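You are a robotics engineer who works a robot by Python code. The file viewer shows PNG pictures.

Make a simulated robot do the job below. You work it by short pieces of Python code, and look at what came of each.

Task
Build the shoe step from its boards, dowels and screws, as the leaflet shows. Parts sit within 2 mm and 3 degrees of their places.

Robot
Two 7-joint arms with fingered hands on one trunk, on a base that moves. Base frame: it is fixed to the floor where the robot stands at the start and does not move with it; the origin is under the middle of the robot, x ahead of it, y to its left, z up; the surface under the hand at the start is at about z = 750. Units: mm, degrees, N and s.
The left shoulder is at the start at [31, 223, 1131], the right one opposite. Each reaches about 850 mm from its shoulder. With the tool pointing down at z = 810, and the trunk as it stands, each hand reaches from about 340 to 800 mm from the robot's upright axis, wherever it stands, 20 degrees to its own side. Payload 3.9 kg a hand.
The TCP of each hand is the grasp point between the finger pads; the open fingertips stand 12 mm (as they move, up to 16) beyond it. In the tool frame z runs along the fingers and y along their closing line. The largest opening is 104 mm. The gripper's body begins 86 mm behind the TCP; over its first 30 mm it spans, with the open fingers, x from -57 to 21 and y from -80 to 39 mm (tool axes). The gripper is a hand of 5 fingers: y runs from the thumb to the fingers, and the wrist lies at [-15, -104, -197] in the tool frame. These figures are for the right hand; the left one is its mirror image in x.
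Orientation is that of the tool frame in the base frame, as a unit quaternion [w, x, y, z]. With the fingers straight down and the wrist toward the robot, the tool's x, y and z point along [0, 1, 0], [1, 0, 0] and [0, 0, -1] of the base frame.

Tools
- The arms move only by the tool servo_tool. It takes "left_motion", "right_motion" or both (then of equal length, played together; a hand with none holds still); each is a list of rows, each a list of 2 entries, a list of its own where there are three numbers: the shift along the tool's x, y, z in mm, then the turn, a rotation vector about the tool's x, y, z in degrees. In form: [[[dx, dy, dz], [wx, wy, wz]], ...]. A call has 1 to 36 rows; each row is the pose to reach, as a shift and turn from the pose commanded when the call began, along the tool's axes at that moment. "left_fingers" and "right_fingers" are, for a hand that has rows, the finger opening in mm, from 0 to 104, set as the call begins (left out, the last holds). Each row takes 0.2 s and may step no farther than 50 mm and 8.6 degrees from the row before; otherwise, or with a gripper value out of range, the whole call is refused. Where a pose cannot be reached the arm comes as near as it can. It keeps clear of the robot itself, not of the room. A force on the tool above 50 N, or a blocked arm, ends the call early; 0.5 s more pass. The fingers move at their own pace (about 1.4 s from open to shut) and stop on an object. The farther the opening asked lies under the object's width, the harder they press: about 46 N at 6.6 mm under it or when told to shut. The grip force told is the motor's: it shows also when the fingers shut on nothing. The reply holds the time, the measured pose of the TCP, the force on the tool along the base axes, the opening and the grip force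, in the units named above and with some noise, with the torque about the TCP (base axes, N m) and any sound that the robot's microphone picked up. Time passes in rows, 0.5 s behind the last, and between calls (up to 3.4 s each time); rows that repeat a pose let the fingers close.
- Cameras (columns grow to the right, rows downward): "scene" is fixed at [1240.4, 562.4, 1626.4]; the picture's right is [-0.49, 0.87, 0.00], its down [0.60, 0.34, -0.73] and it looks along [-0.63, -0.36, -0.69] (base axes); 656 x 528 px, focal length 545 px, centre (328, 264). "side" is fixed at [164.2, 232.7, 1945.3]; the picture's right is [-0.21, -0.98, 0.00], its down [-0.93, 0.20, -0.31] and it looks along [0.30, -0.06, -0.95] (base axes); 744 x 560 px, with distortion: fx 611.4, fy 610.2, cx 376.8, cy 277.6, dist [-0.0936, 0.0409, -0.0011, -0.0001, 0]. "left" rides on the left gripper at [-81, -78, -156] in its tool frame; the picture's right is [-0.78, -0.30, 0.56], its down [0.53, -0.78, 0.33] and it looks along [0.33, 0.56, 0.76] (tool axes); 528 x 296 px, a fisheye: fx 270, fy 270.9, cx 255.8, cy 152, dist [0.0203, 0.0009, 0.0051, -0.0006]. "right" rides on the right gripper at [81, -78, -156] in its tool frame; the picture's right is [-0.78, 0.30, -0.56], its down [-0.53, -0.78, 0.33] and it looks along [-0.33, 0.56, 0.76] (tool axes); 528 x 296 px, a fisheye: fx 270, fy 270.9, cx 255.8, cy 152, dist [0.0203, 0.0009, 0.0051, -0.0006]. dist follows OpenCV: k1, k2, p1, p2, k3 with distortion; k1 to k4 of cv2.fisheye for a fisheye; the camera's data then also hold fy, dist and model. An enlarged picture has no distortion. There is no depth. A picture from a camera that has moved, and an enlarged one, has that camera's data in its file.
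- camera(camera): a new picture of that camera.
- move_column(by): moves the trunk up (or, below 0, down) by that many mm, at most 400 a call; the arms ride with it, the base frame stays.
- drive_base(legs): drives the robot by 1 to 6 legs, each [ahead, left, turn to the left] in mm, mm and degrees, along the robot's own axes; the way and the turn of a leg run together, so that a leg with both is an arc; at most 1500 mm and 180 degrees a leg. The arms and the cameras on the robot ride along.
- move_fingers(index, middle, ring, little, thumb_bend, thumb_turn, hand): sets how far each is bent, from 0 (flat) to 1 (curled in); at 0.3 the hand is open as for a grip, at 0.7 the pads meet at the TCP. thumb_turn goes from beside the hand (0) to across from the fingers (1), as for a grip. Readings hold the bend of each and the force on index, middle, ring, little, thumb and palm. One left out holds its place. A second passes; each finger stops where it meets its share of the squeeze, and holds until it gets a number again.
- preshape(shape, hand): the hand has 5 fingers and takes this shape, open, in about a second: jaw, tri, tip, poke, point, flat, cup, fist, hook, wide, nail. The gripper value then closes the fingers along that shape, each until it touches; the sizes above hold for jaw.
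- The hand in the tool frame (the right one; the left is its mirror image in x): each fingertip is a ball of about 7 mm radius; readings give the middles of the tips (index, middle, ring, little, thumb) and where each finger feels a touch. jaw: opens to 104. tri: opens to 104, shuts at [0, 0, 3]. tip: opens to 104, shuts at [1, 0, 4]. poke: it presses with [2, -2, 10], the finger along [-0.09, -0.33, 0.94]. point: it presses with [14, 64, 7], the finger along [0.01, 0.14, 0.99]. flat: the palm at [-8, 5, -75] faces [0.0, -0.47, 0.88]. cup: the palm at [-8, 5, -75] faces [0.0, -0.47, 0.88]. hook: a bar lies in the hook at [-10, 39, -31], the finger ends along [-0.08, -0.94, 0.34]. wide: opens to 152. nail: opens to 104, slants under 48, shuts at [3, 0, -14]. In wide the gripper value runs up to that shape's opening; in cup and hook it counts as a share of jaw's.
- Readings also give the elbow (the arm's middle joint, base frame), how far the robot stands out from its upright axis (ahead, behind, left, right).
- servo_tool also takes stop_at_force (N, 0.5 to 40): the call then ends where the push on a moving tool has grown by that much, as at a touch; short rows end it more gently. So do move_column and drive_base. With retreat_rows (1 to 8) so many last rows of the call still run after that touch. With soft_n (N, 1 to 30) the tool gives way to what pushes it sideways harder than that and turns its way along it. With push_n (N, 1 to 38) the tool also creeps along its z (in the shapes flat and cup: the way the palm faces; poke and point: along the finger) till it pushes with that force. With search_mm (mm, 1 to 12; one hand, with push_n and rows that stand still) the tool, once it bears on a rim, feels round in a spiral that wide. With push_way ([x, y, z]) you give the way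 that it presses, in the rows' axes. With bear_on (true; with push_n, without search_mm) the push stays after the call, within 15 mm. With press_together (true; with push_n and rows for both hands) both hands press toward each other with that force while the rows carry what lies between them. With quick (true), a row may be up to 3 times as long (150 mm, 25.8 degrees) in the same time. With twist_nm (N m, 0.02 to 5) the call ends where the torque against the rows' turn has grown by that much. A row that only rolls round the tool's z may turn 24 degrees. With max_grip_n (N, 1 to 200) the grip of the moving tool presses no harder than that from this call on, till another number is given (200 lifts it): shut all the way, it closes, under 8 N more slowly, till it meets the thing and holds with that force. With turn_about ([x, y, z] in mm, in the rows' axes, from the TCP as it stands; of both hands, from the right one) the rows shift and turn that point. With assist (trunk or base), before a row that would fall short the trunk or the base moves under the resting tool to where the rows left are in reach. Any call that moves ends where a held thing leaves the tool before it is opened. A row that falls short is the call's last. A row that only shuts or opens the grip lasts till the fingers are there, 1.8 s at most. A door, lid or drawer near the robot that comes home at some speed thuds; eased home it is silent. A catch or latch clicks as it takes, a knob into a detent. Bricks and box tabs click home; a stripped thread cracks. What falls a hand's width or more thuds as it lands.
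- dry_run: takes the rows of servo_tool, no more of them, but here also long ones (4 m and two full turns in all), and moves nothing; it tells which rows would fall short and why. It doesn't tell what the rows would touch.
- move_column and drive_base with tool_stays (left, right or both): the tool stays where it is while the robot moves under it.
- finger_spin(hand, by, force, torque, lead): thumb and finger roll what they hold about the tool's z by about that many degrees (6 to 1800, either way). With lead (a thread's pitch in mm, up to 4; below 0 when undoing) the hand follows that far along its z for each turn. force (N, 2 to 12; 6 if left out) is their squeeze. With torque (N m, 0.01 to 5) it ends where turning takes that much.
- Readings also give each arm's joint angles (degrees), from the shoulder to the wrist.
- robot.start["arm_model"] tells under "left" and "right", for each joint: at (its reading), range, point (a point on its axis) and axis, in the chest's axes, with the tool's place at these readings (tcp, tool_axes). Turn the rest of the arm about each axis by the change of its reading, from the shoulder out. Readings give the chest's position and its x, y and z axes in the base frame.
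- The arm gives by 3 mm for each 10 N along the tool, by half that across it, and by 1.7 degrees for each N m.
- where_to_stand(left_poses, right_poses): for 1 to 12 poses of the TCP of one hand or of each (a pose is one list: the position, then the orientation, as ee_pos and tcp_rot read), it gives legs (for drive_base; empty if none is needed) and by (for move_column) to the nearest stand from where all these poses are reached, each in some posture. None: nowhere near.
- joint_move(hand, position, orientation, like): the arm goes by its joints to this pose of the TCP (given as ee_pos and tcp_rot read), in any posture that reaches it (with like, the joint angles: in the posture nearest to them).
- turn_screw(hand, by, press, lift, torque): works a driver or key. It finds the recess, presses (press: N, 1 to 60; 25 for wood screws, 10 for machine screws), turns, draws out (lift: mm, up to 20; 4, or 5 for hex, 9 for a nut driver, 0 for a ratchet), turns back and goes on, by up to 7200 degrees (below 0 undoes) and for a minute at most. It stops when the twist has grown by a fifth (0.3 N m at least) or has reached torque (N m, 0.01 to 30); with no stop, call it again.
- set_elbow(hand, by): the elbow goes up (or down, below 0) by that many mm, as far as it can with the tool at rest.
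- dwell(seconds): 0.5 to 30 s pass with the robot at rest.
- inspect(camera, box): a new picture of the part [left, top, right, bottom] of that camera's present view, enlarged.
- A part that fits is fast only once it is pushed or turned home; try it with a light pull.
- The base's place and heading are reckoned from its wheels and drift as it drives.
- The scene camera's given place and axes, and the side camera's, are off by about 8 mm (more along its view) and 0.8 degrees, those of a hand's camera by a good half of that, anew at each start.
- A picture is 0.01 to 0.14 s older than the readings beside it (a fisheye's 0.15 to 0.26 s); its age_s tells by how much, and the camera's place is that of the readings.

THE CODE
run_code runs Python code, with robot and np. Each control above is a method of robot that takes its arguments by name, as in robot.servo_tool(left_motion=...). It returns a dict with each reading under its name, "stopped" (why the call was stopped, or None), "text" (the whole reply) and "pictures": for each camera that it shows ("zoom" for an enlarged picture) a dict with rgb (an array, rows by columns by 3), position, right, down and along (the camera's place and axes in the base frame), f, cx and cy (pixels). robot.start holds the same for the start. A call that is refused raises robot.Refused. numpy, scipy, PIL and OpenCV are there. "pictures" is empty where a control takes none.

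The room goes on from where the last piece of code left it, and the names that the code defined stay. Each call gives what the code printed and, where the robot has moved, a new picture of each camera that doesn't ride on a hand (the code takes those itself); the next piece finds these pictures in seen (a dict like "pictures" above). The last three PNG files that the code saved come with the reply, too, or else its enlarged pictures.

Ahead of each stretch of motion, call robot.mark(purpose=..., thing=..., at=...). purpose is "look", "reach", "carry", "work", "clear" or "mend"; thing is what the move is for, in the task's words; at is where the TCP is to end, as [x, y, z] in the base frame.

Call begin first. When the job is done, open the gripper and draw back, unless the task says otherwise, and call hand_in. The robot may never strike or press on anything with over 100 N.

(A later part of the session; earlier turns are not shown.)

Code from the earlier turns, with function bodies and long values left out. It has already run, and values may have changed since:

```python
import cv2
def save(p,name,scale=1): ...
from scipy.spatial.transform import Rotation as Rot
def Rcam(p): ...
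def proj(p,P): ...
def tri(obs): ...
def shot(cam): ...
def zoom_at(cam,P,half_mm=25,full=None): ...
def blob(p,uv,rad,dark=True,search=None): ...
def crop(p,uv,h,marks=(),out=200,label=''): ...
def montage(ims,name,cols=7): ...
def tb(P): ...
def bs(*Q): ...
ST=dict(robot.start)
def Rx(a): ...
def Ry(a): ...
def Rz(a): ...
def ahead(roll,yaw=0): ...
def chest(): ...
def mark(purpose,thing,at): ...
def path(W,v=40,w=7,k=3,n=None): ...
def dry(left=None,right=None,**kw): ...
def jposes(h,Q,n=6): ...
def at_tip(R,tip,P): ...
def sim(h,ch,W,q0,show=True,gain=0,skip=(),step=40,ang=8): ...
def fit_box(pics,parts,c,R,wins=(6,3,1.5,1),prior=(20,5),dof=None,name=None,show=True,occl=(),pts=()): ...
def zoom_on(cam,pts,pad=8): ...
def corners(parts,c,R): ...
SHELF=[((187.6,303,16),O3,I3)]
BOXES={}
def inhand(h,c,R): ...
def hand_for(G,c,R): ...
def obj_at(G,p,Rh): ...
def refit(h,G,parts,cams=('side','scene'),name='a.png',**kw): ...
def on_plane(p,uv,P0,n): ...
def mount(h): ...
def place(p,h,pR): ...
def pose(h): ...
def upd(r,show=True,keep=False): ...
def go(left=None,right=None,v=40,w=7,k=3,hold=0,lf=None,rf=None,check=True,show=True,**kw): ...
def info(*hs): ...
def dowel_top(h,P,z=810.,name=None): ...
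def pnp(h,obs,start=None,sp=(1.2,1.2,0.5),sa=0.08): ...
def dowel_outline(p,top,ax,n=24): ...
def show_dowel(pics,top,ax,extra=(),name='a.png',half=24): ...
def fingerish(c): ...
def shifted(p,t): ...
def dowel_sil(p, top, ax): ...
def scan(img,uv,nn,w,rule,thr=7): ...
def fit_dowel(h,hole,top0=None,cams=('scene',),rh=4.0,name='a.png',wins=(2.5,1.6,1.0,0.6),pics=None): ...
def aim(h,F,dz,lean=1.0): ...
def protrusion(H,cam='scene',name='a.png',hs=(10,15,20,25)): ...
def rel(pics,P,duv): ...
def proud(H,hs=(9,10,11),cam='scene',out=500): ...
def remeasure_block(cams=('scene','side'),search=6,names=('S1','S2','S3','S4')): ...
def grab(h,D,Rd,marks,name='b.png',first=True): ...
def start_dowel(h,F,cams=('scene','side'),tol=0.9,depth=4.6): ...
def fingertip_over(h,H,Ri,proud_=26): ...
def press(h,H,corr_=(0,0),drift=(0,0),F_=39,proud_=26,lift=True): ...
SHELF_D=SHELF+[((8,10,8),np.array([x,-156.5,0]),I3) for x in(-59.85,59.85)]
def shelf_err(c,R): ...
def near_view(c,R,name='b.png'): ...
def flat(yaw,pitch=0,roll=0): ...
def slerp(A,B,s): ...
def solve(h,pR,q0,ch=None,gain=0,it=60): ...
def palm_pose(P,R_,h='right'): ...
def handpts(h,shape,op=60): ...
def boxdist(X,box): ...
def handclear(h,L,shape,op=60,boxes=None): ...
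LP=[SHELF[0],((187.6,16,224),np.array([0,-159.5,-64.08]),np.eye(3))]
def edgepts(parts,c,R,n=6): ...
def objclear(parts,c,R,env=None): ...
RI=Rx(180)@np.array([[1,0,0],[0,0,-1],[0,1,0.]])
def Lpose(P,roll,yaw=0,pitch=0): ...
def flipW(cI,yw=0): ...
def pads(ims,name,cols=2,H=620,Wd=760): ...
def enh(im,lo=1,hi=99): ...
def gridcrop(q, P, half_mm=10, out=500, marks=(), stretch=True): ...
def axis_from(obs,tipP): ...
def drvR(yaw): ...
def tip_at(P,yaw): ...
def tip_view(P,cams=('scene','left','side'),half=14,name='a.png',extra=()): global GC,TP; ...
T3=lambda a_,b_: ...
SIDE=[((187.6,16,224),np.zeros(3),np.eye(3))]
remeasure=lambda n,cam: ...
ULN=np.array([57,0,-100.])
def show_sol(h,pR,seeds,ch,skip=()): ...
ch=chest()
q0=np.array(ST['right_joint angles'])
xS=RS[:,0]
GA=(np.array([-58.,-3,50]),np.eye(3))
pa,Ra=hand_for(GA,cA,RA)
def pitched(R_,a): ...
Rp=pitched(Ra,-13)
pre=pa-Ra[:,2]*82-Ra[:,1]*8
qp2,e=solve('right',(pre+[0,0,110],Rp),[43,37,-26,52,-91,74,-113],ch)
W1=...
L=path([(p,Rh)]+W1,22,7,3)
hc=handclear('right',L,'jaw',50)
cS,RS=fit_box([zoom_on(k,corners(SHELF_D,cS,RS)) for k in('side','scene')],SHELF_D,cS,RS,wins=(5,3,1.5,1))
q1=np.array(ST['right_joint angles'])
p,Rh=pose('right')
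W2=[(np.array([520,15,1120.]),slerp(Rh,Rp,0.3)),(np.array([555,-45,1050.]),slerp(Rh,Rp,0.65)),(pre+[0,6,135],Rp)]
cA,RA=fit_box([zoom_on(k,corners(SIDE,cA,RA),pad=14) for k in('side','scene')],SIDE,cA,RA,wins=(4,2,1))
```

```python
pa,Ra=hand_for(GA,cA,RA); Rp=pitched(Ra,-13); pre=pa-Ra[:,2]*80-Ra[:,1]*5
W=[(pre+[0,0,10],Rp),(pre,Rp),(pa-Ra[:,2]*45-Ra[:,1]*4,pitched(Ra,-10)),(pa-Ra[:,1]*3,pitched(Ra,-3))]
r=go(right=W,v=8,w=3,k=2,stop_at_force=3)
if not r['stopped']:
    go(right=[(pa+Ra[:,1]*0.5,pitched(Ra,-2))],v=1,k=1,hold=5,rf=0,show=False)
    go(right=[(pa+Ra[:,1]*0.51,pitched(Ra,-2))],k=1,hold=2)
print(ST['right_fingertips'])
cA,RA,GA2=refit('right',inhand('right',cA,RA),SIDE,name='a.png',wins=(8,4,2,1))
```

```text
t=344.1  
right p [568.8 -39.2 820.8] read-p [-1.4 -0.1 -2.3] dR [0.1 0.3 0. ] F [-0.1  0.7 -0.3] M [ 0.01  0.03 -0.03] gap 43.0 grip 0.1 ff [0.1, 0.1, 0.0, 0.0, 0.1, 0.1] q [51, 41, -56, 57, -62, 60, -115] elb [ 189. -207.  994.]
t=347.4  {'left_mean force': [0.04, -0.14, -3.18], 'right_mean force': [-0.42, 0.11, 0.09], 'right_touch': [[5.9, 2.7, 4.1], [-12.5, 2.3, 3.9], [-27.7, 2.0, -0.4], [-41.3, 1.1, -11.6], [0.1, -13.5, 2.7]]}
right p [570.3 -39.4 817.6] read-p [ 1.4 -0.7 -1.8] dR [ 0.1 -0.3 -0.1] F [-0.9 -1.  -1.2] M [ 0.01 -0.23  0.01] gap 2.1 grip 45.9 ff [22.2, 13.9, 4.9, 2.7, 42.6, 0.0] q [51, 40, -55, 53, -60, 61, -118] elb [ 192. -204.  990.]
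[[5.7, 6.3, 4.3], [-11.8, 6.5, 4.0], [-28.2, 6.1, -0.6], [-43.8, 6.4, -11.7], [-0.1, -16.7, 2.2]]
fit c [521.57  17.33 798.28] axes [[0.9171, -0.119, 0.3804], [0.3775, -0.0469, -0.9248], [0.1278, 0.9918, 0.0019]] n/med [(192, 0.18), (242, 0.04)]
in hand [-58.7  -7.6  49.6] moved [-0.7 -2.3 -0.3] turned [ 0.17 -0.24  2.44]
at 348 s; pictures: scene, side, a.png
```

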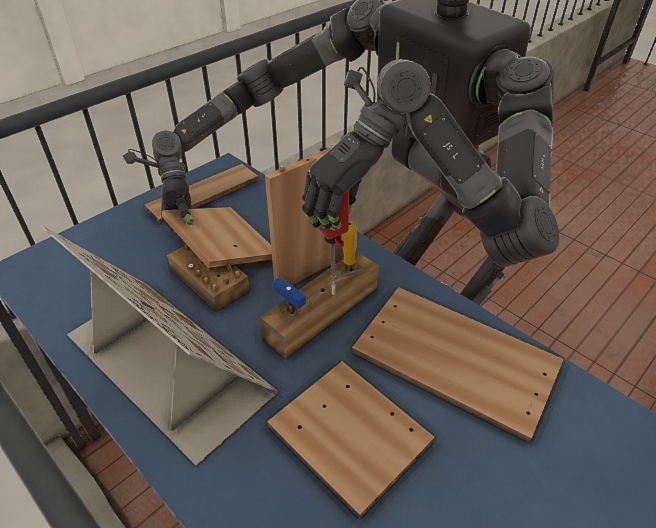

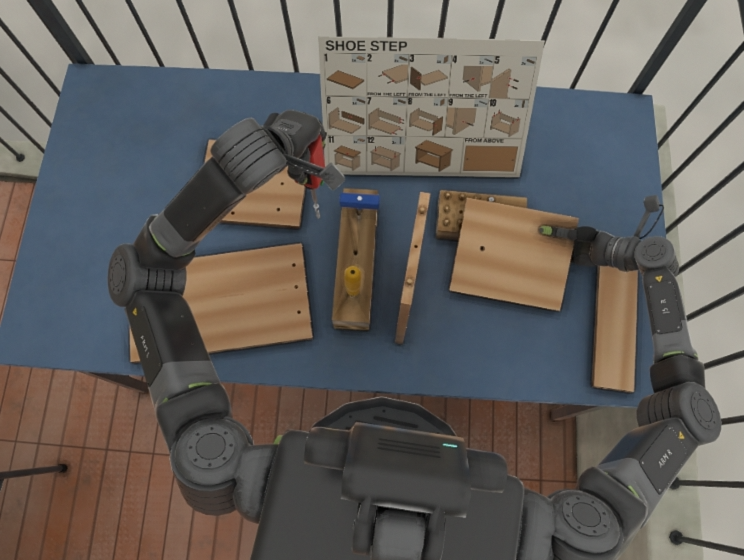

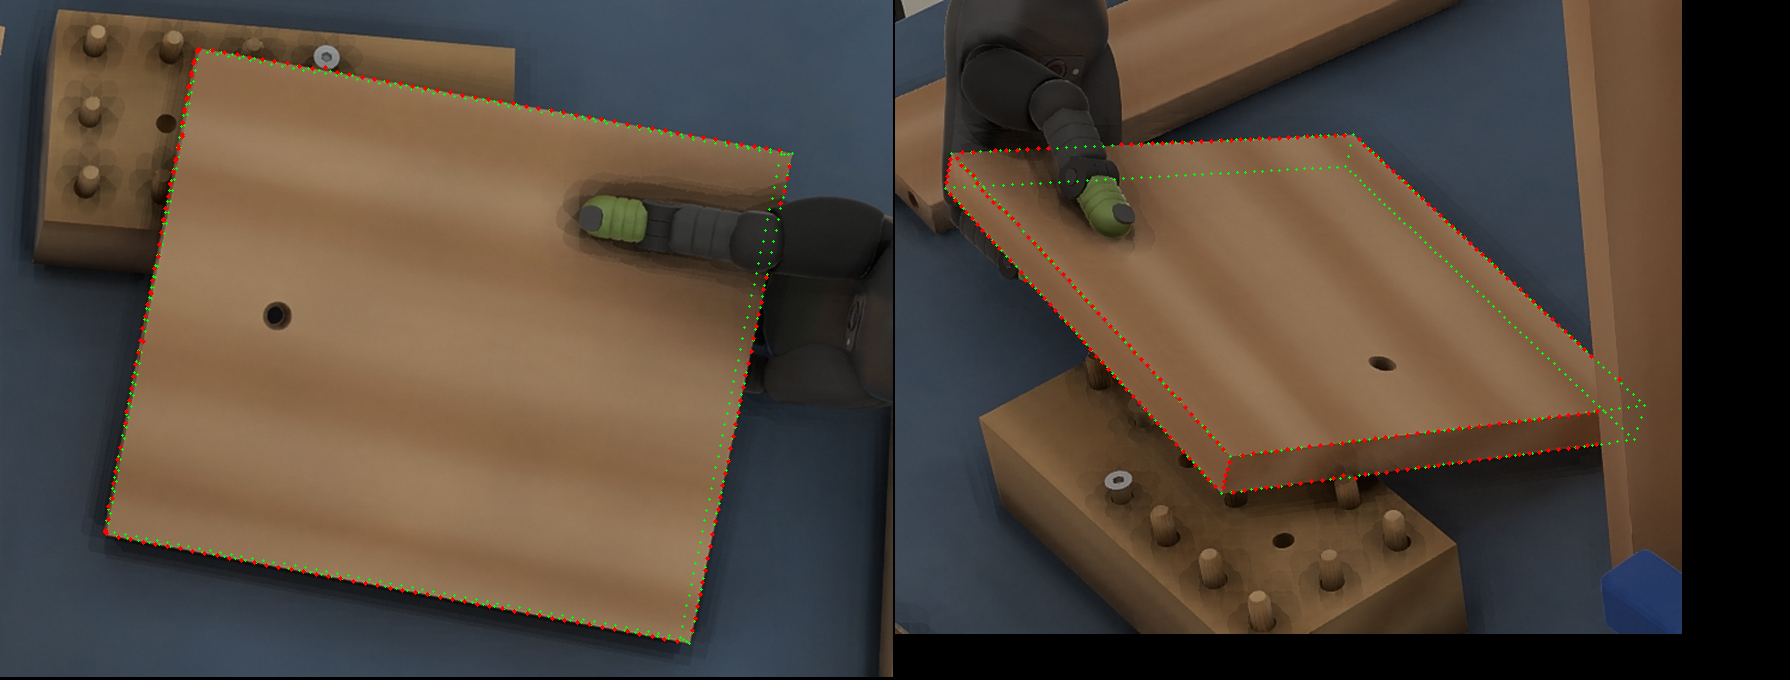

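```python
mark('mend','left side, back onto the dowels',hand_for(GA2,cS+RS@LP[1][1],RS)[0])
p,Rh=pose('right'); Rlev=Rz(-7)@RI
p1,R1=hand_for(GA2,cA+[0,0,30],slerp(RA,Rx(4)@Rlev,0.25)); p2,R2=hand_for(GA2,cA+[-15,0,95],Rx(4)@Rlev)
go(right=[(p1,R1),(p2,R2)],v=12,w=4)
r=upd(robot.move_column(by=110)); info()
cA,RA,GA3=refit('right',GA2,SIDE,name='a.png',wins=(25,16,8,4,2,1),prior=(30,15))
print(ST['right_fingertips'],ST['right_touch'])
```

```text
t=351.0  {'right_touch': [[6.4, 2.5, 4.1], [-10.1, 1.9, 4.3], [-27.1, 2.8, 1.1], [-43.1, -0.9, -12.7], [-0.3, -13.7, 1.6]]}
right p [558.8 -39.1 886.2] read-p [ 1.5 -2.  -3.2] dR [0.1 0.4 0.1] F [ 0.2 -0.4 -5.5] M [-0.27 -0.22 -0.01] gap 2.1 grip 45.9 ff [23.3, 16.4, 5.2, 3.3, 43.4, 0.0] q [62, 40, -59, 50, -58, 81, -95] elb [ 219. -208. 1030.]
t=353.0  {'right_touch': [[6.0, 3.0, 4.4], [-10.9, 1.9, 5.0], [-28.2, 0.6, 0.3], [-43.7, -0.3, -12.9], [-0.4, -13.4, 2.2]]}
left p [ 544.1  401.1 1193.1] read-p [0. 0. 0.] dR [0. 0. 0.] F [ 0.8 -0.5 -3.5] M [-0.03 -0.01  0.  ] gap 24.4 grip 45.9 ff [26.6, 15.6, 0.0, 0.0, 42.0, 0.1] q [64, 38, -29, 109, 52, -109, 33] elb [ 340.  621. 1169.]
right p [559.3 -40.  994.7] read-p [0. 0. 0.] dR [0. 0. 0.] F [-0.2 -0.1 -4.6] M [-0.29 -0.24 -0.02] gap 2.2 grip 45.9 ff [24.0, 15.8, 4.6, 4.0, 43.7, 0.0] q [59, 36, -54, 45, -64, 84, -96] elb [ 216. -188. 1135.]
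fit c [507.82  18.93 997.54] axes [[0.9897, -0.1427, 0.0044], [-0.0027, -0.0495, -0.9988], [0.1428, 0.9885, -0.0493]] n/med [(172, 0.05), (248, 0.08)]
in hand [-58.5  -3.1  52. ] moved [0.2 4.4 2.4] turned [-6.83  0.91 -0.82]
[[6.0, 6.0, 3.9], [-11.1, 5.3, 4.0], [-27.8, 6.8, -0.1], [-43.5, 4.3, -11.6], [0.1, -17.7, 2.8]] [[6.0, 3.0, 4.4], [-10.9, 1.9, 5.0], [-28.2, 0.6, 0.3], [-43.7, -0.3, -12.9], [-0.4, -13.4, 2.2]]
at 353 s; pictures: scene, side, a.png
```

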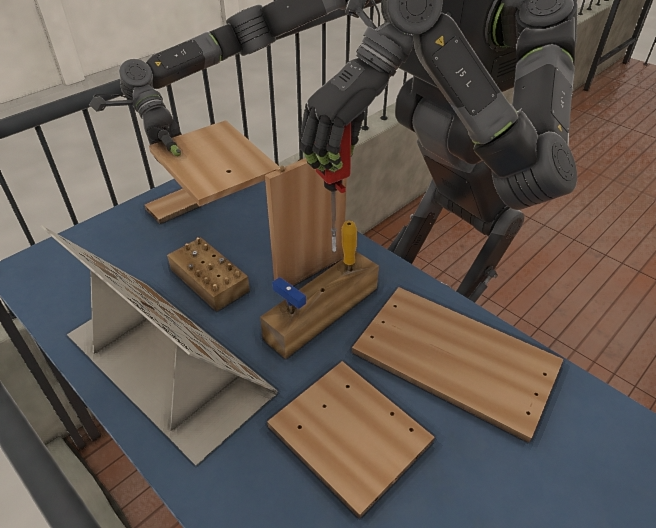

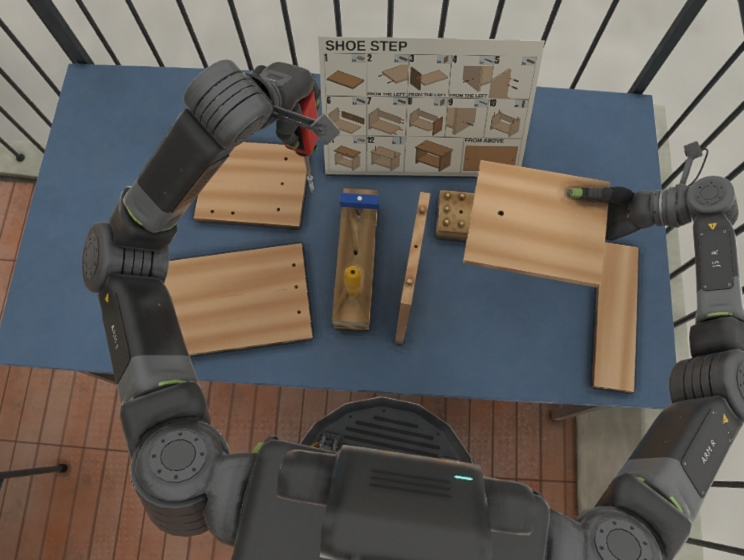

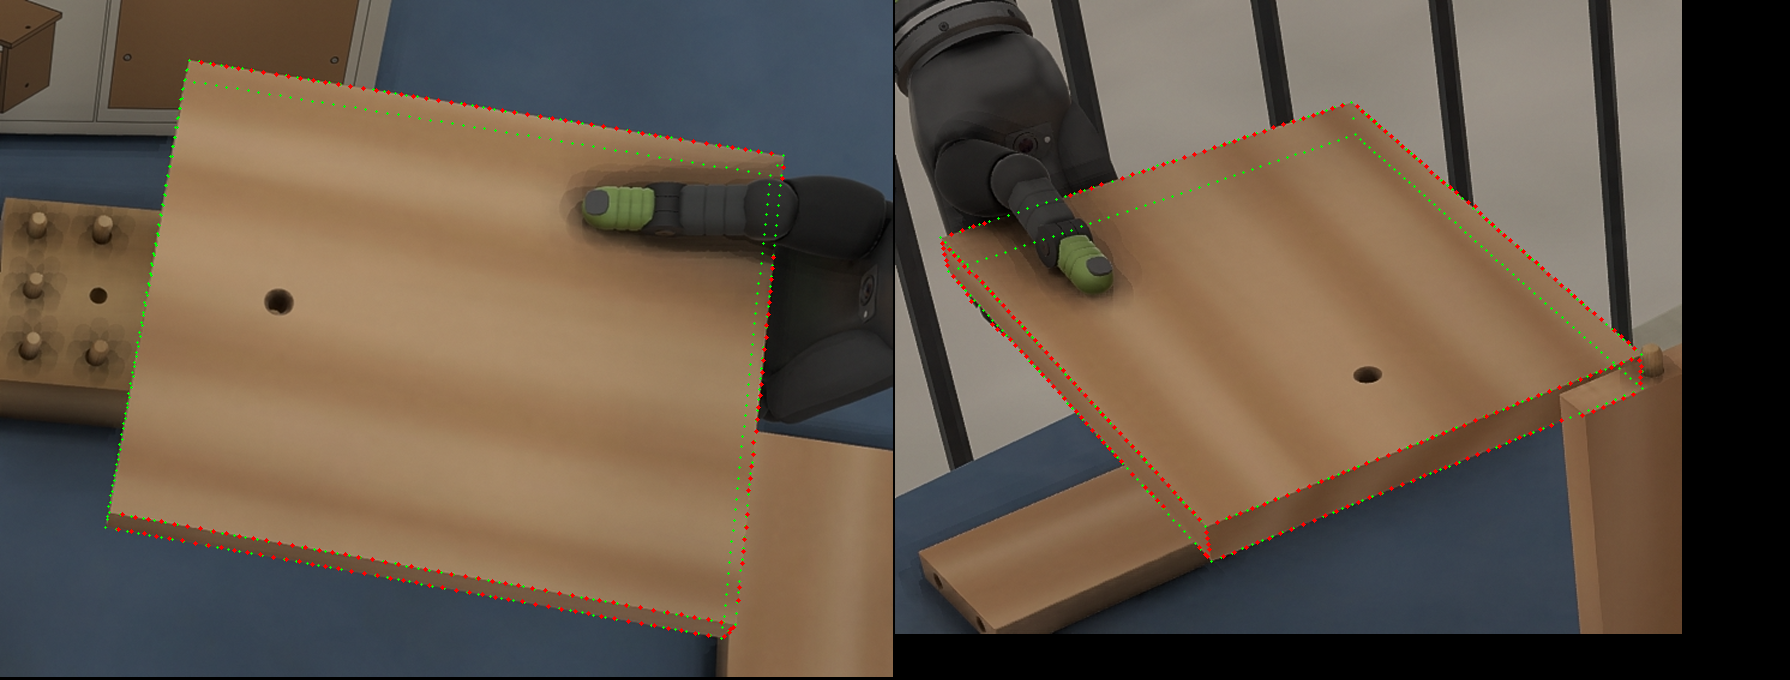

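```python
remeasure_block(names=('S1','S3','S4'))
q=zoom_on('side',[[556,-15,795],[660,175,812],[556,175,795],[660,-15,812]]); save(q,'b.png',1)
def tri_hole(P,n,rad,cams=('scene','side'),search=4,dark=True,ims=None):
    obs=[]
    for k in cams:
        q=zoom_at(k,bs(P),20); kk=q['f']/((bs(P)-q['position'])@Rcam(q))[2]; b=blob(q,proj(q,bs(P))[0],rad*kk*0.85,dark,search*kk)
        if b is None: continue
        obs.append((q,b[0]))
        if ims is not None: ims.append(crop(q,b[0],12*kk,[(b[0],(255,0,0)),(proj(q,bs(P))[0],(0,255,0))],220,k))
    if len(obs)>=2: X,res=tri(obs); return tb(X),res,[on_plane(q,[uv],P,n)[0] for q,uv in obs]
    return None,None,[on_plane(q,[uv],P,n)[0] for q,uv in obs]
ims=[]
print('pilot',tri_hole(cS+RS@[0,-151.5,0],RS[:,1],2.5,ims=ims), cS+RS@[0,-151.5,0])
print('A hole',tri_hole(cA+RA@[0,-8,64.08],RA[:,1],4.6,ims=ims), cA+RA@[0,-8,64.08])
for x in(-59.85,59.85):
    for k in('scene','side'): ims.append(cv2.resize(proud(cS+RS@[x,-151.5,0],cam=k),(220,220)))
montage(ims,'a.png',4)
```

```text
{'S1': [0.3, 0.5], 'S3': [0.4, 0.6], 'S4': [0.2, 0.5]}
pilot (array([ 430.24,  224.98, 1048.88]), [0.74, 0.74], [array([ 435.3 ,  231.4 , 1053.81]), array([ 428.88,  224.64, 1053.82])]) [ 429.01  224.65 1053.82]
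A hole (array([ 516.91,   82.34, 1001.99]), [0.24, 0.24], [array([ 517.15,   83.09, 1002.34]), array([ 516.92,   82.23, 1002.39])]) [ 516.99   82.68 1002.36]
at 353 s; pictures: b.png, a.png
```

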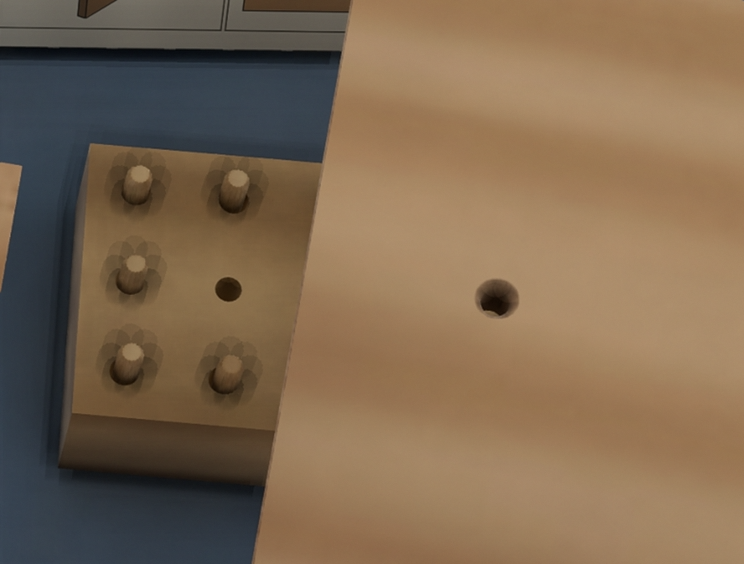

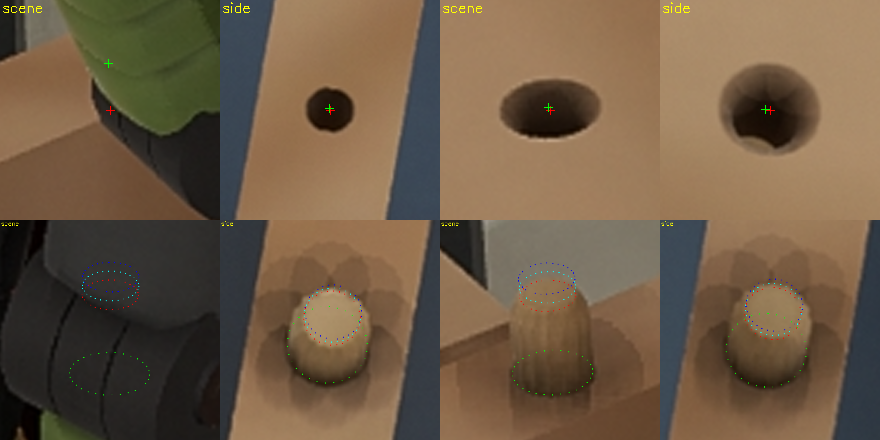

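```python
yS=np.degrees(np.arctan2(RS[1,0],RS[0,0])); RAm=Rz(yS)@RI; cAm=cS+RS@LP[1][1]
def A_err(c,R):
    print('holes to dowel tops',*[(c+R@[x,8,64.08]-(cS+RS@[x,-161.5,0])).round(2) for x in(-59.85,59.85)],'tilt',np.degrees(Rot.from_matrix(R@RAm.T).as_rotvec()).round(2))
W=[hand_for(GA3,[490,45,1085],Rx(1)@RAm),hand_for(GA3,cAm+[15,-50,42],Rx(1)@RAm),hand_for(GA3,cAm+[0,0,25],RAm)]
q2,log=sim('right',chest(),[pose('right')]+W,ST['right_joint angles'],step=25,skip=('A',))
L=path([pose('right')]+W,18,5,3); print([int(boxdist(edgepts(SIDE,*obj_at(GA3,*l),20),BOXES['shelf']).min()) for l in L])
go(right=W,v=18,w=5,hold=2)
cA,RA,GA3=refit('right',GA3,SIDE,name='a.png',wins=(8,4,2,1)); A_err(cA,RA)
```

```text
[ 543.  -12. 1078.] [ 60  42 -51  61 -60  84 -83] err 0.0 elbow [ 201. -213. 1152.] clear (120, 'wrist', 'handrail')
  [ 489.   54. 1097.] [ 54  49 -51  87 -61  72 -69] err 0.0 elbow [ 163. -237. 1145.] clear (119, 'elbow', 'handrail')
  [ 474.  104. 1081.] [ 53  47 -54  94 -66  65 -63] err 0.0 elbow [ 165. -231. 1135.] clear (118, 'elbow', 'handrail')
[69, 67, 62, 58, 54, 48, 42, 34, 29, 30, 30, 27, 21, 17, 15]
t=356.6  {'left_mean force': [-0.2, 0.5, -2.88], 'right_mean force': [0.3, -0.06, -4.94], 'right_touch': [[6.4, 3.4, 4.1], [-10.9, 1.4, 4.1], [-28.1, 0.0, 0.2], [-43.4, 0.4, -12.6], [0.3, -13.9, 2.5]]}
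right p [ 474.4  103.6 1081.2] read-p [-1.5  1.5  1.2] dR [ 0.2  0.2 -0.1] F [-0.8 -0.  -4.9] M [-0.29 -0.27  0.05] gap 2.2 grip 45.2 ff [23.8, 15.9, 3.9, 4.7, 43.6, 0.1] q [52, 47, -53, 95, -66, 65, -63] elb [ 164. -230. 1133.]
fit c [ 420.95  161.41 1088.23] axes [[0.9938, -0.1109, -0.0074], [-0.008, -0.0049, -1.0], [0.1108, 0.9938, -0.0058]] n/med [(176, 0.02), (174, 0.08)]
in hand [-59.   -4.5  52.4] moved [-0.5 -1.4  0.4] turned [-0.32 -0.38  0.46]
holes to dowel tops [-1.07 -0.03 16.52] [-0.97  0.82 15.58] tilt [-0.28  0.46  0.41]
at 357 s; pictures: scene, side, a.png
```

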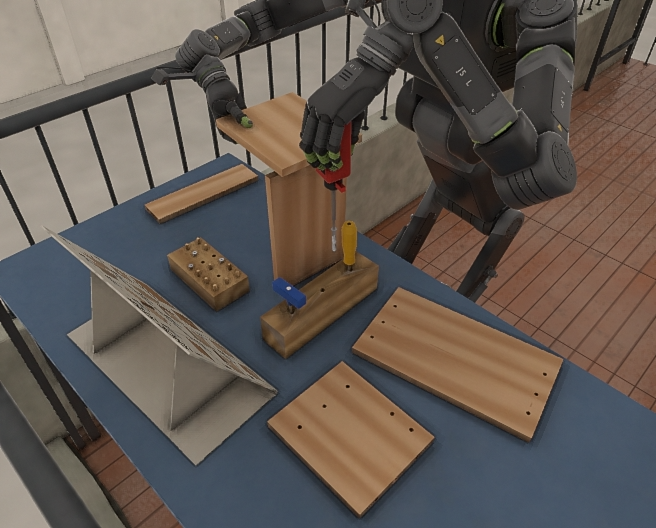

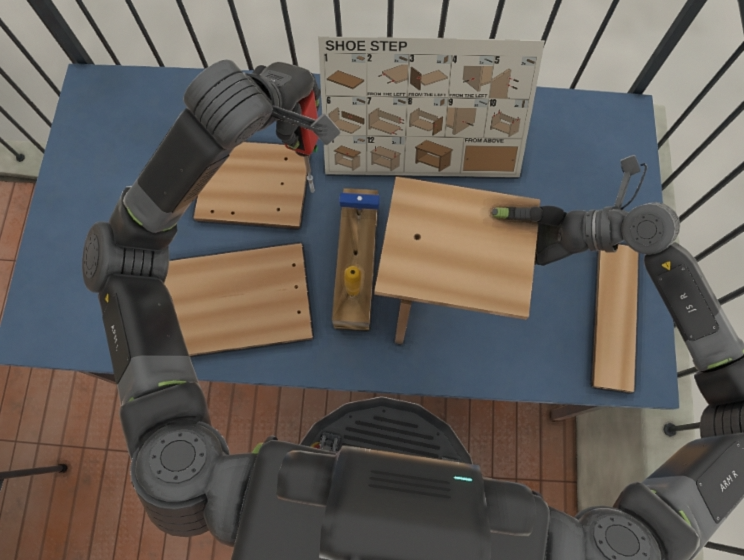

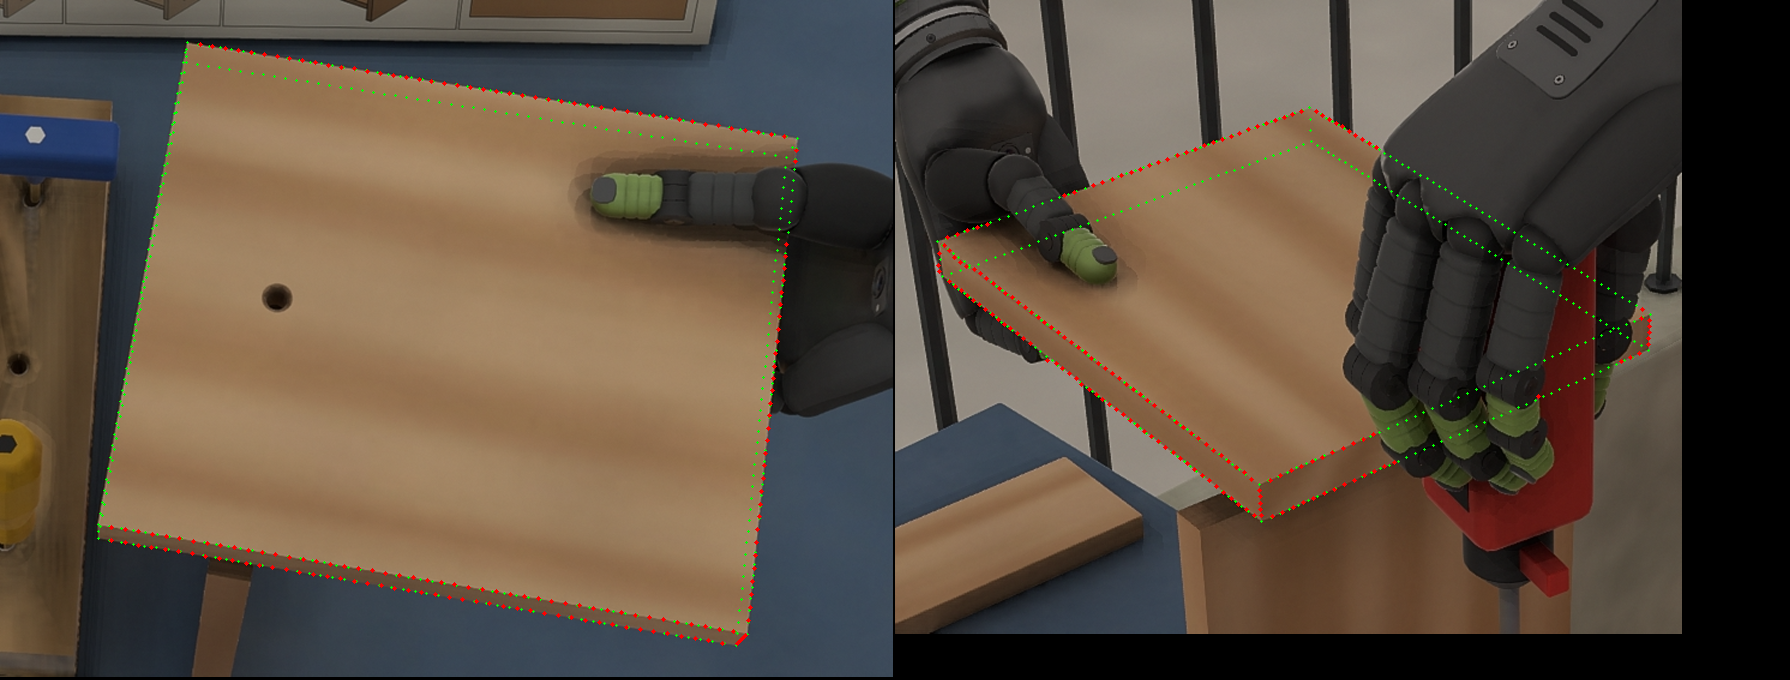

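```python
go(right=[hand_for(GA3,cAm+[0,0,12.3],RAm)],v=4,w=1,k=2,hold=2)
cA,RA,GA3=refit('right',GA3,SIDE,name=None,wins=(4,2,1)); A_err(cA,RA)
def A_off(c,R): return np.array([(c+R@[x,8,64.08]-(cS+RS@[x,-161.5,0])) for x in(-59.85,59.85)])
e=A_off(cA,RA)
if np.abs(e[:,:2]).max()>0.8:
    go(right=[hand_for(GA3,cAm+[0,0,11.6],RAm)],v=1.5,w=0.5,k=1,hold=2)
    cA,RA,GA3=refit('right',GA3,SIDE,name=None,wins=(3,1.5,1)); A_err(cA,RA)
```

```text
t=358.0  {'left_mean force': [0.07, 0.03, -3.2], 'right_mean force': [-0.4, -0.07, -5.16], 'right_touch': [[5.9, 3.1, 4.3], [-12.0, 1.7, 3.1], [-28.8, 0.9, 0.2], [-42.6, -0.1, -11.9], [-0.1, -14.3, 2.2]]}
right p [ 474.5  102.9 1067.3] read-p [0.2 0.7 2.6] dR [ 0.1  0.3 -0.3] F [-0.  -0.2 -5. ] M [-0.28 -0.26 -0.02] gap 2.2 grip 45.4 ff [23.8, 15.9, 3.9, 4.6, 43.6, 0.0] q [50, 47, -53, 94, -66, 64, -65] elb [ 162. -230. 1127.]
fit c [ 422.65  160.78 1074.  ] axes [[0.993, -0.1185, -0.0014], [-0.0017, -0.0019, -1.0], [0.1185, 0.9929, -0.0021]] n/med [(173, 0.02), (174, 0.07)]
in hand [-57.7  -4.3  52.3] moved [ 1.2  0.2 -0.1] turned [-0.12  0.04  0.08]
holes to dowel tops [ 1.23 -0.23  2.16] [ 1.22 -0.3   1.94] tilt [-0.11  0.1  -0.04]
t=358.9  {'left_mean force': [0.22, 0.34, -3.52], 'right_mean force': [-0.27, 0.16, -4.6], 'right_touch': [[5.9, 2.7, 4.3], [-10.5, 1.6, 3.7], [-27.7, 0.6, 2.0], [-42.5, 0.3, -11.5], [0.0, -13.8, 2.6]]}
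right p [ 473.4  103.2 1066.8] read-p [-1.4 -0.6  0.4] dR [ 0.1  0.  -0.1] F [-0.5  0.7 -5.5] M [-0.23 -0.27  0.02] gap 2.3 grip 46.3 ff [23.6, 16.5, 3.5, 4.7, 43.7, 0.0] q [50, 47, -53, 94, -66, 63, -65] elb [ 157. -230. 1126.]
fit c [ 420.19  160.41 1073.12] axes [[0.9931, -0.1172, 0.0046], [0.0049, 0.0023, -1.0], [0.1172, 0.9931, 0.0029]] n/med [(175, 0.02), (177, 0.09)]
in hand [-58.9  -4.   51.6] moved [-1.2  0.2 -0.8] turned [ 0.16 -0.05 -0.26]
holes to dowel tops [-1.27 -0.62  1.23] [-1.26 -0.55  1.73] tilt [ 0.13 -0.28  0.04]
at 359 s; pictures: scene, side, 1210_zoom.png, 1214_zoom.png, 1216_zoom.png
```

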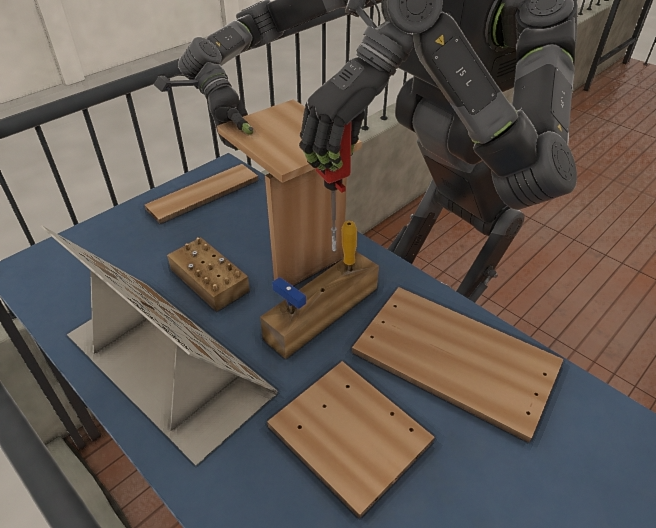

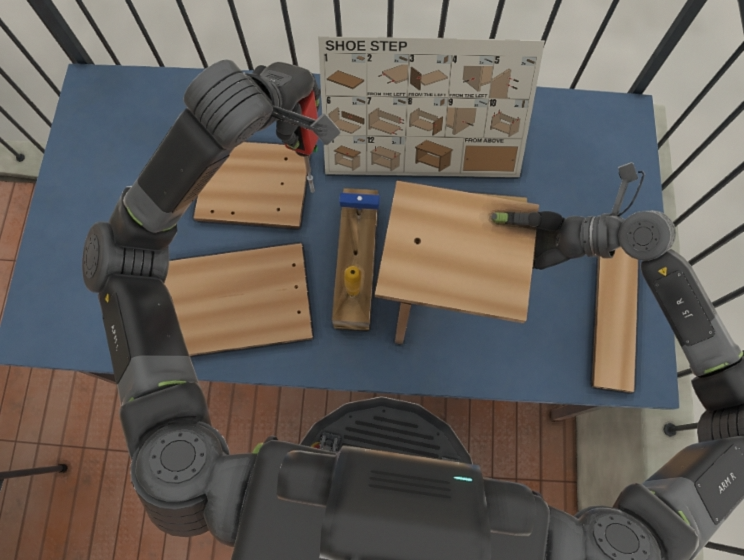

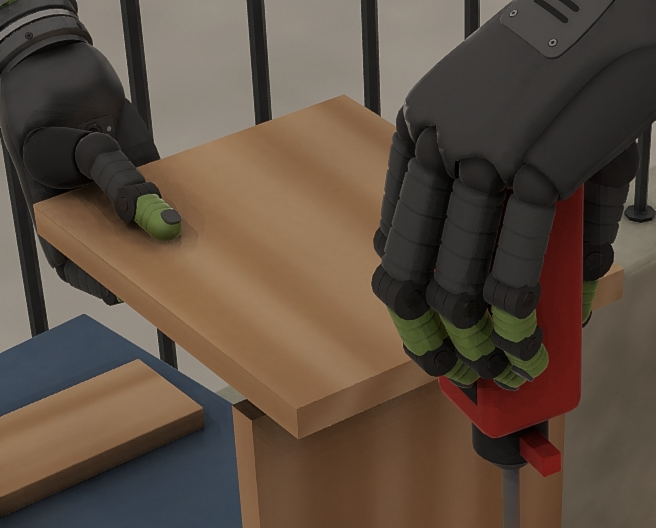

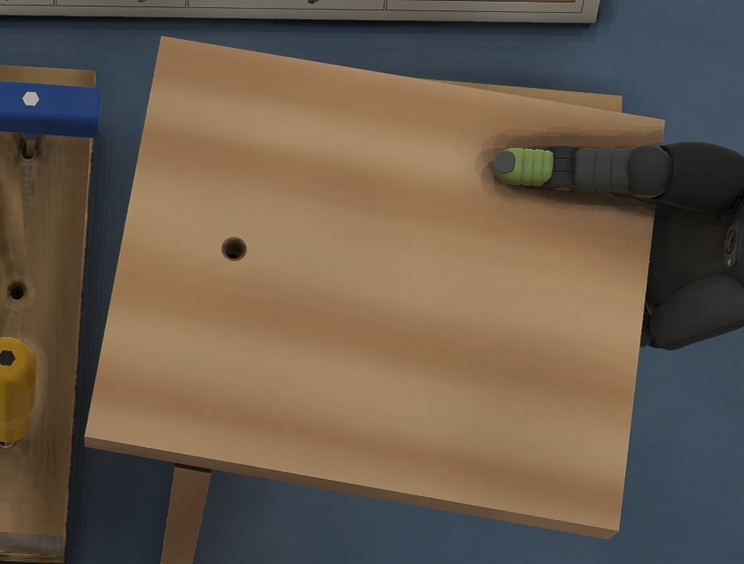

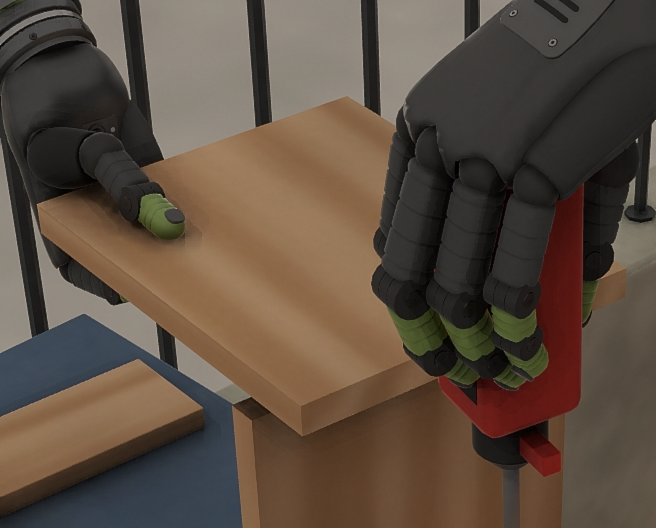

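```python
p,Rh=pose('right'); p0=p+[0.7,0.5,0]
go(right=[(p0+[0,0,-1],Rh),(p0+[0,0,-4],Rh),(p0+[0,0,-5.5],pitched(Rh,-3)),(p0+[0,0,-6],pitched(Rh,-7))],v=1.5,w=1.5,k=1,hold=2)
cA,RA,GA4=refit('right',inhand('right',cAm+[0,0,7],RAm),SIDE,name='a.png',wins=(5,3,1.5,1)); A_err(cA,RA)
c,R=fit_box([zoom_on(k,corners(SHELF,cS,RS)) for k in('side','scene')],SHELF,cS,RS,wins=(3,1.5,1),dof=[1,1,0,1,0,1]); print(c-cS)
```

```text
t=361.0  {'left_mean force': [0.06, -0.25, -3.09], 'right_mean force': [0.36, -0.43, -1.3], 'right_touch': [[6.7, 1.6, 4.7], [-10.7, 1.9, 4.7], [-28.1, 0.1, 0.1], [-43.0, 1.3, -13.1], [0.3, -15.0, 1.6]]}
right p [ 474.1  103.7 1060.8] read-p [0.1 1.2 2.3] dR [ 0.7 -0.3 -0.3] F [-0.5  1.  -0.3] M [ 0.09 -0.34 -0.08] gap 2.0 grip 46.3 ff [21.7, 13.5, 3.4, 6.0, 43.9, 0.1] q [54, 47, -56, 96, -72, 65, -60] elb [ 166. -230. 1137.]
fit c [ 421.56  161.53 1068.55] axes [[0.9931, -0.1169, -0.0001], [-0.0006, -0.0043, -1.0], [0.1169, 0.9931, -0.0043]] n/med [(176, 0.02), (177, 0.08)]
in hand [-58.3 -11.7  51.3] moved [0.  0.3 0.5] turned [-0.24 -0.07  0.  ]
holes to dowel tops [ 0.03  0.42 -3.51] [ 0.04  0.54 -3.57] tilt [-0.24  0.03  0.06]
fit c [429.16 224.55 902.32] axes [[0.9931, -0.1169, 0.0007], [0.0003, -0.003, -1.0], [0.1169, 0.9931, -0.003]] n/med [(9, 0.07), (163, 0.05)]
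[0.1  0.01 0.  ]
at 361 s; pictures: scene, side, a.png
```

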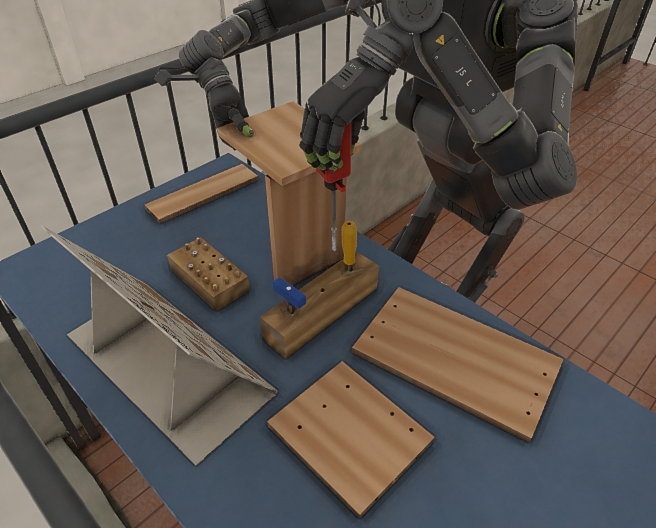

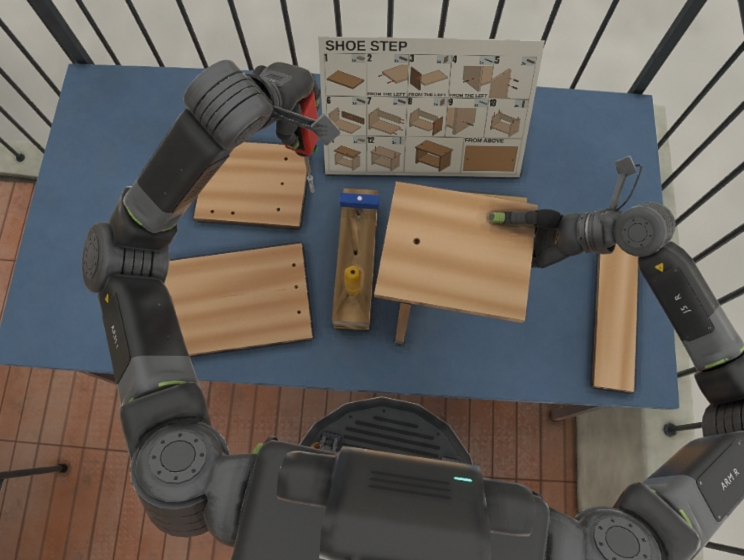

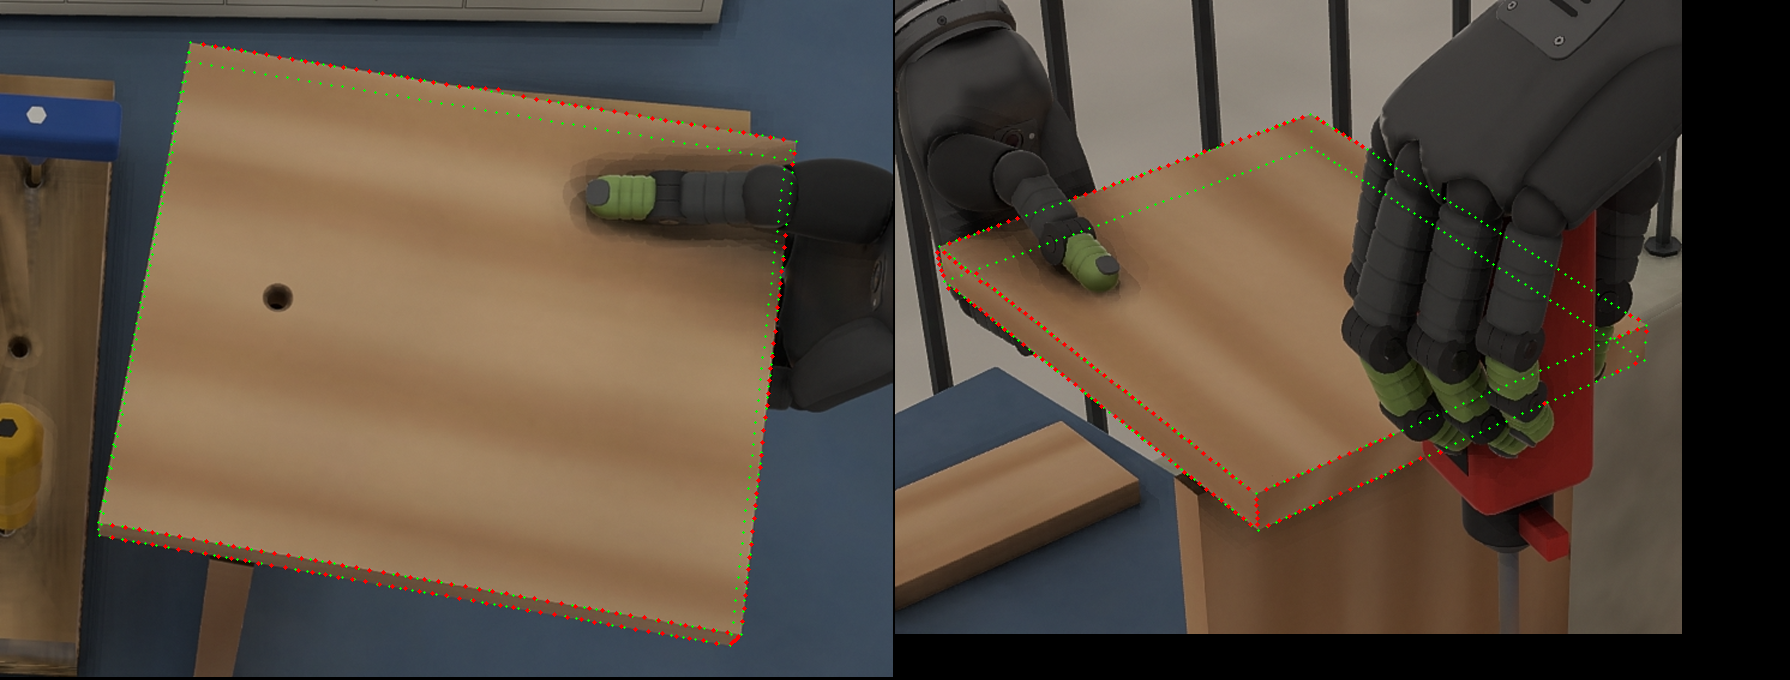

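```python
BOXES['A']=((187.6,16,224),cA,RA); BOXES['shelf']=((187.6,303,16),cS,RS)
PC=cA+RA@[6,-8,64.08+3]; print(PC)
Ru=Ry(4)@ahead(-90,-48); pu=at_tip(Ru,ULN,PC)
p,Rh=pose('left'); ch=chest()
Wl=[(np.array([550,330,1240.]),slerp(Rh,Ru,0.35)),(np.array([530,230,1225.]),slerp(Rh,Ru,0.75)),(pu+[0,10,50],Ru),(pu+[0,0,20],Ru)]
q,log=sim('left',ch,[(p,Rh)]+Wl+[(pu+[0,0,-35],Ru)],ST['left_joint angles'],step=25)
L=path([(p,Rh)]+Wl,22,6,3); pr,Rr=pose('right'); RP=np.r_[pr+handpts('right','jaw',16)@Rr.T,[pr+Rr@[81,-78,-156],pr+Rr@[-15,-104,-197],pr+Rr@[0,-40,-80]]]
DP=np.array([[0,0,z] for z in(40,80,120,160,200)])
print(len(L),[int(boxdist(a_+DP@b_.T,BOXES['A']).min()) for a_,b_ in L]); print(handclear('left',L,'jaw',42,{'A':BOXES['A']}))
print([int(np.linalg.norm((a_+np.r_[DP,handpts('left','jaw',42)]@b_.T)[:,None]-RP[None],axis=2).min()) for a_,b_ in L])
dry(left=Wl+[(pu+[0,0,-35],Ru)],v=22,w=6)
```

```text
[ 435.36  227.48 1076.26]
  [ 550.  330. 1240.] [  58   30  -20  117   43 -100   61] err 0.0 elbow [ 339.  584. 1132.] clear (212, 'hand', 'A')
  [ 530.  230. 1225.] [ 38  13 -27 130   3 -86  96] err 0.0 elbow [ 284.  497. 1026.] clear (107, 'fore', 'A')
  [ 506.  163. 1178.] [ 19  -2 -40 124 -38 -67 123] err 0.0 elbow [181. 422. 965.] clear (39, 'fore', 'A')
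  [ 506.  153. 1148.] [ 16  -2 -42 120 -42 -63 128] err 0.0 elbow [165. 427. 959.] clear (12, 'wrist', 'A')
  [ 506.  153. 1093.] [ 11   1 -42 115 -48 -55 136] err 0.0 elbow [139. 446. 950.] clear (-43, 'wrist', 'A')
21 [132, 116, 92, 70, 54, 47, 55, 66, 75, 85, 95, 106, 116, 122, 124, 120, 113, 104, 90, 79, 73]
[165, 165, 164, 161, 159, 158, 156, 152, 146, 142, 139, 131, 121, 110, 98, 84, 70, 55, 37, 23, 17]
[293, 277, 250, 224, 201, 182, 165, 153, 144, 139, 140, 145, 150, 153, 151, 142, 132, 116, 98, 85, 78]
dry 24 rows: ['every row is in reach']
at 361 s; pictures: scene, side
```

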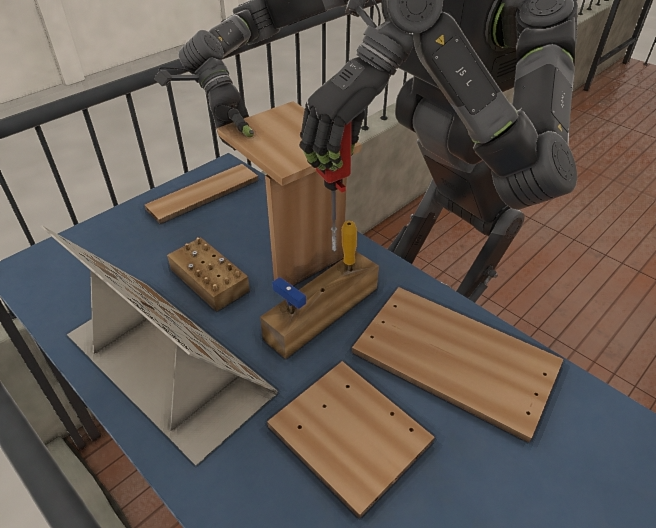

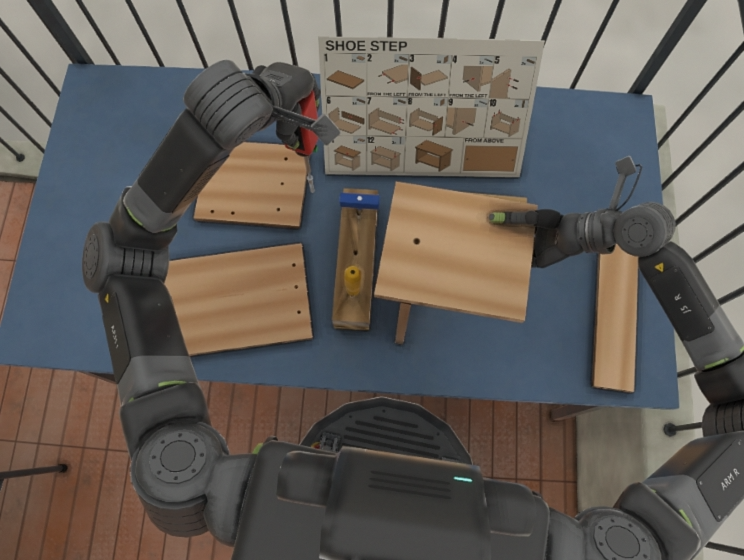

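```python
Ru=Ry(5)@ahead(-90,-48); PC=cA+RA@[10,-8,64.08+3]; pu=at_tip(Ru,ULN,PC)
Wl[2]=(pu+[0,10,52],Ru); Wl[3]=(pu+[0,0,22],Ru)
mark('mend','left side, pressed home on the dowels',pu)
go(left=Wl,v=22,w=6,hold=1); info('right')
pads([zoom_at('scene',bs(PC+[10,-20,30]),170)['rgb'],zoom_at('side',bs(PC+[10,-20,30]),170)['rgb'],shot('right')['rgb'],shot('left')['rgb']],'a.png')
```

```text
t=366.2  {'right_touch': [[6.3, 1.8, 3.8], [-11.6, 2.1, 3.7], [-27.8, 0.9, 0.4], [-42.7, 1.9, -12.1], [-0.9, -14.2, 1.7]], 'heard': 'thud, thud'}
left p [ 511.   152.7 1149.2] read-p [-2.2  2.   2. ] dR [-0.3  0.3 -0.1] F [ 0.8  0.1 -4.3] M [-0.03 -0.01  0.01] gap 24.4 grip 46.9 ff [27.3, 15.5, 0.0, 0.0, 42.6, 0.1] q [27, 8, -51, 121, -37, -74, 140] elb [230. 475. 984.]
right p [ 474.1  103.7 1060.8] read-p [-0.   0.8  2. ] dR [ 0.8 -0.3 -0.1] F [ 1.3 -1.2 -1.7] M [ 0.13 -0.33 -0.01] gap 2.0 grip 45.7 ff [21.9, 13.6, 4.8, 6.0, 44.9, 0.1] q [53, 47, -56, 96, -72, 65, -60] elb [ 167. -232. 1138.]
at 366 s; pictures: scene, side, a.png
```

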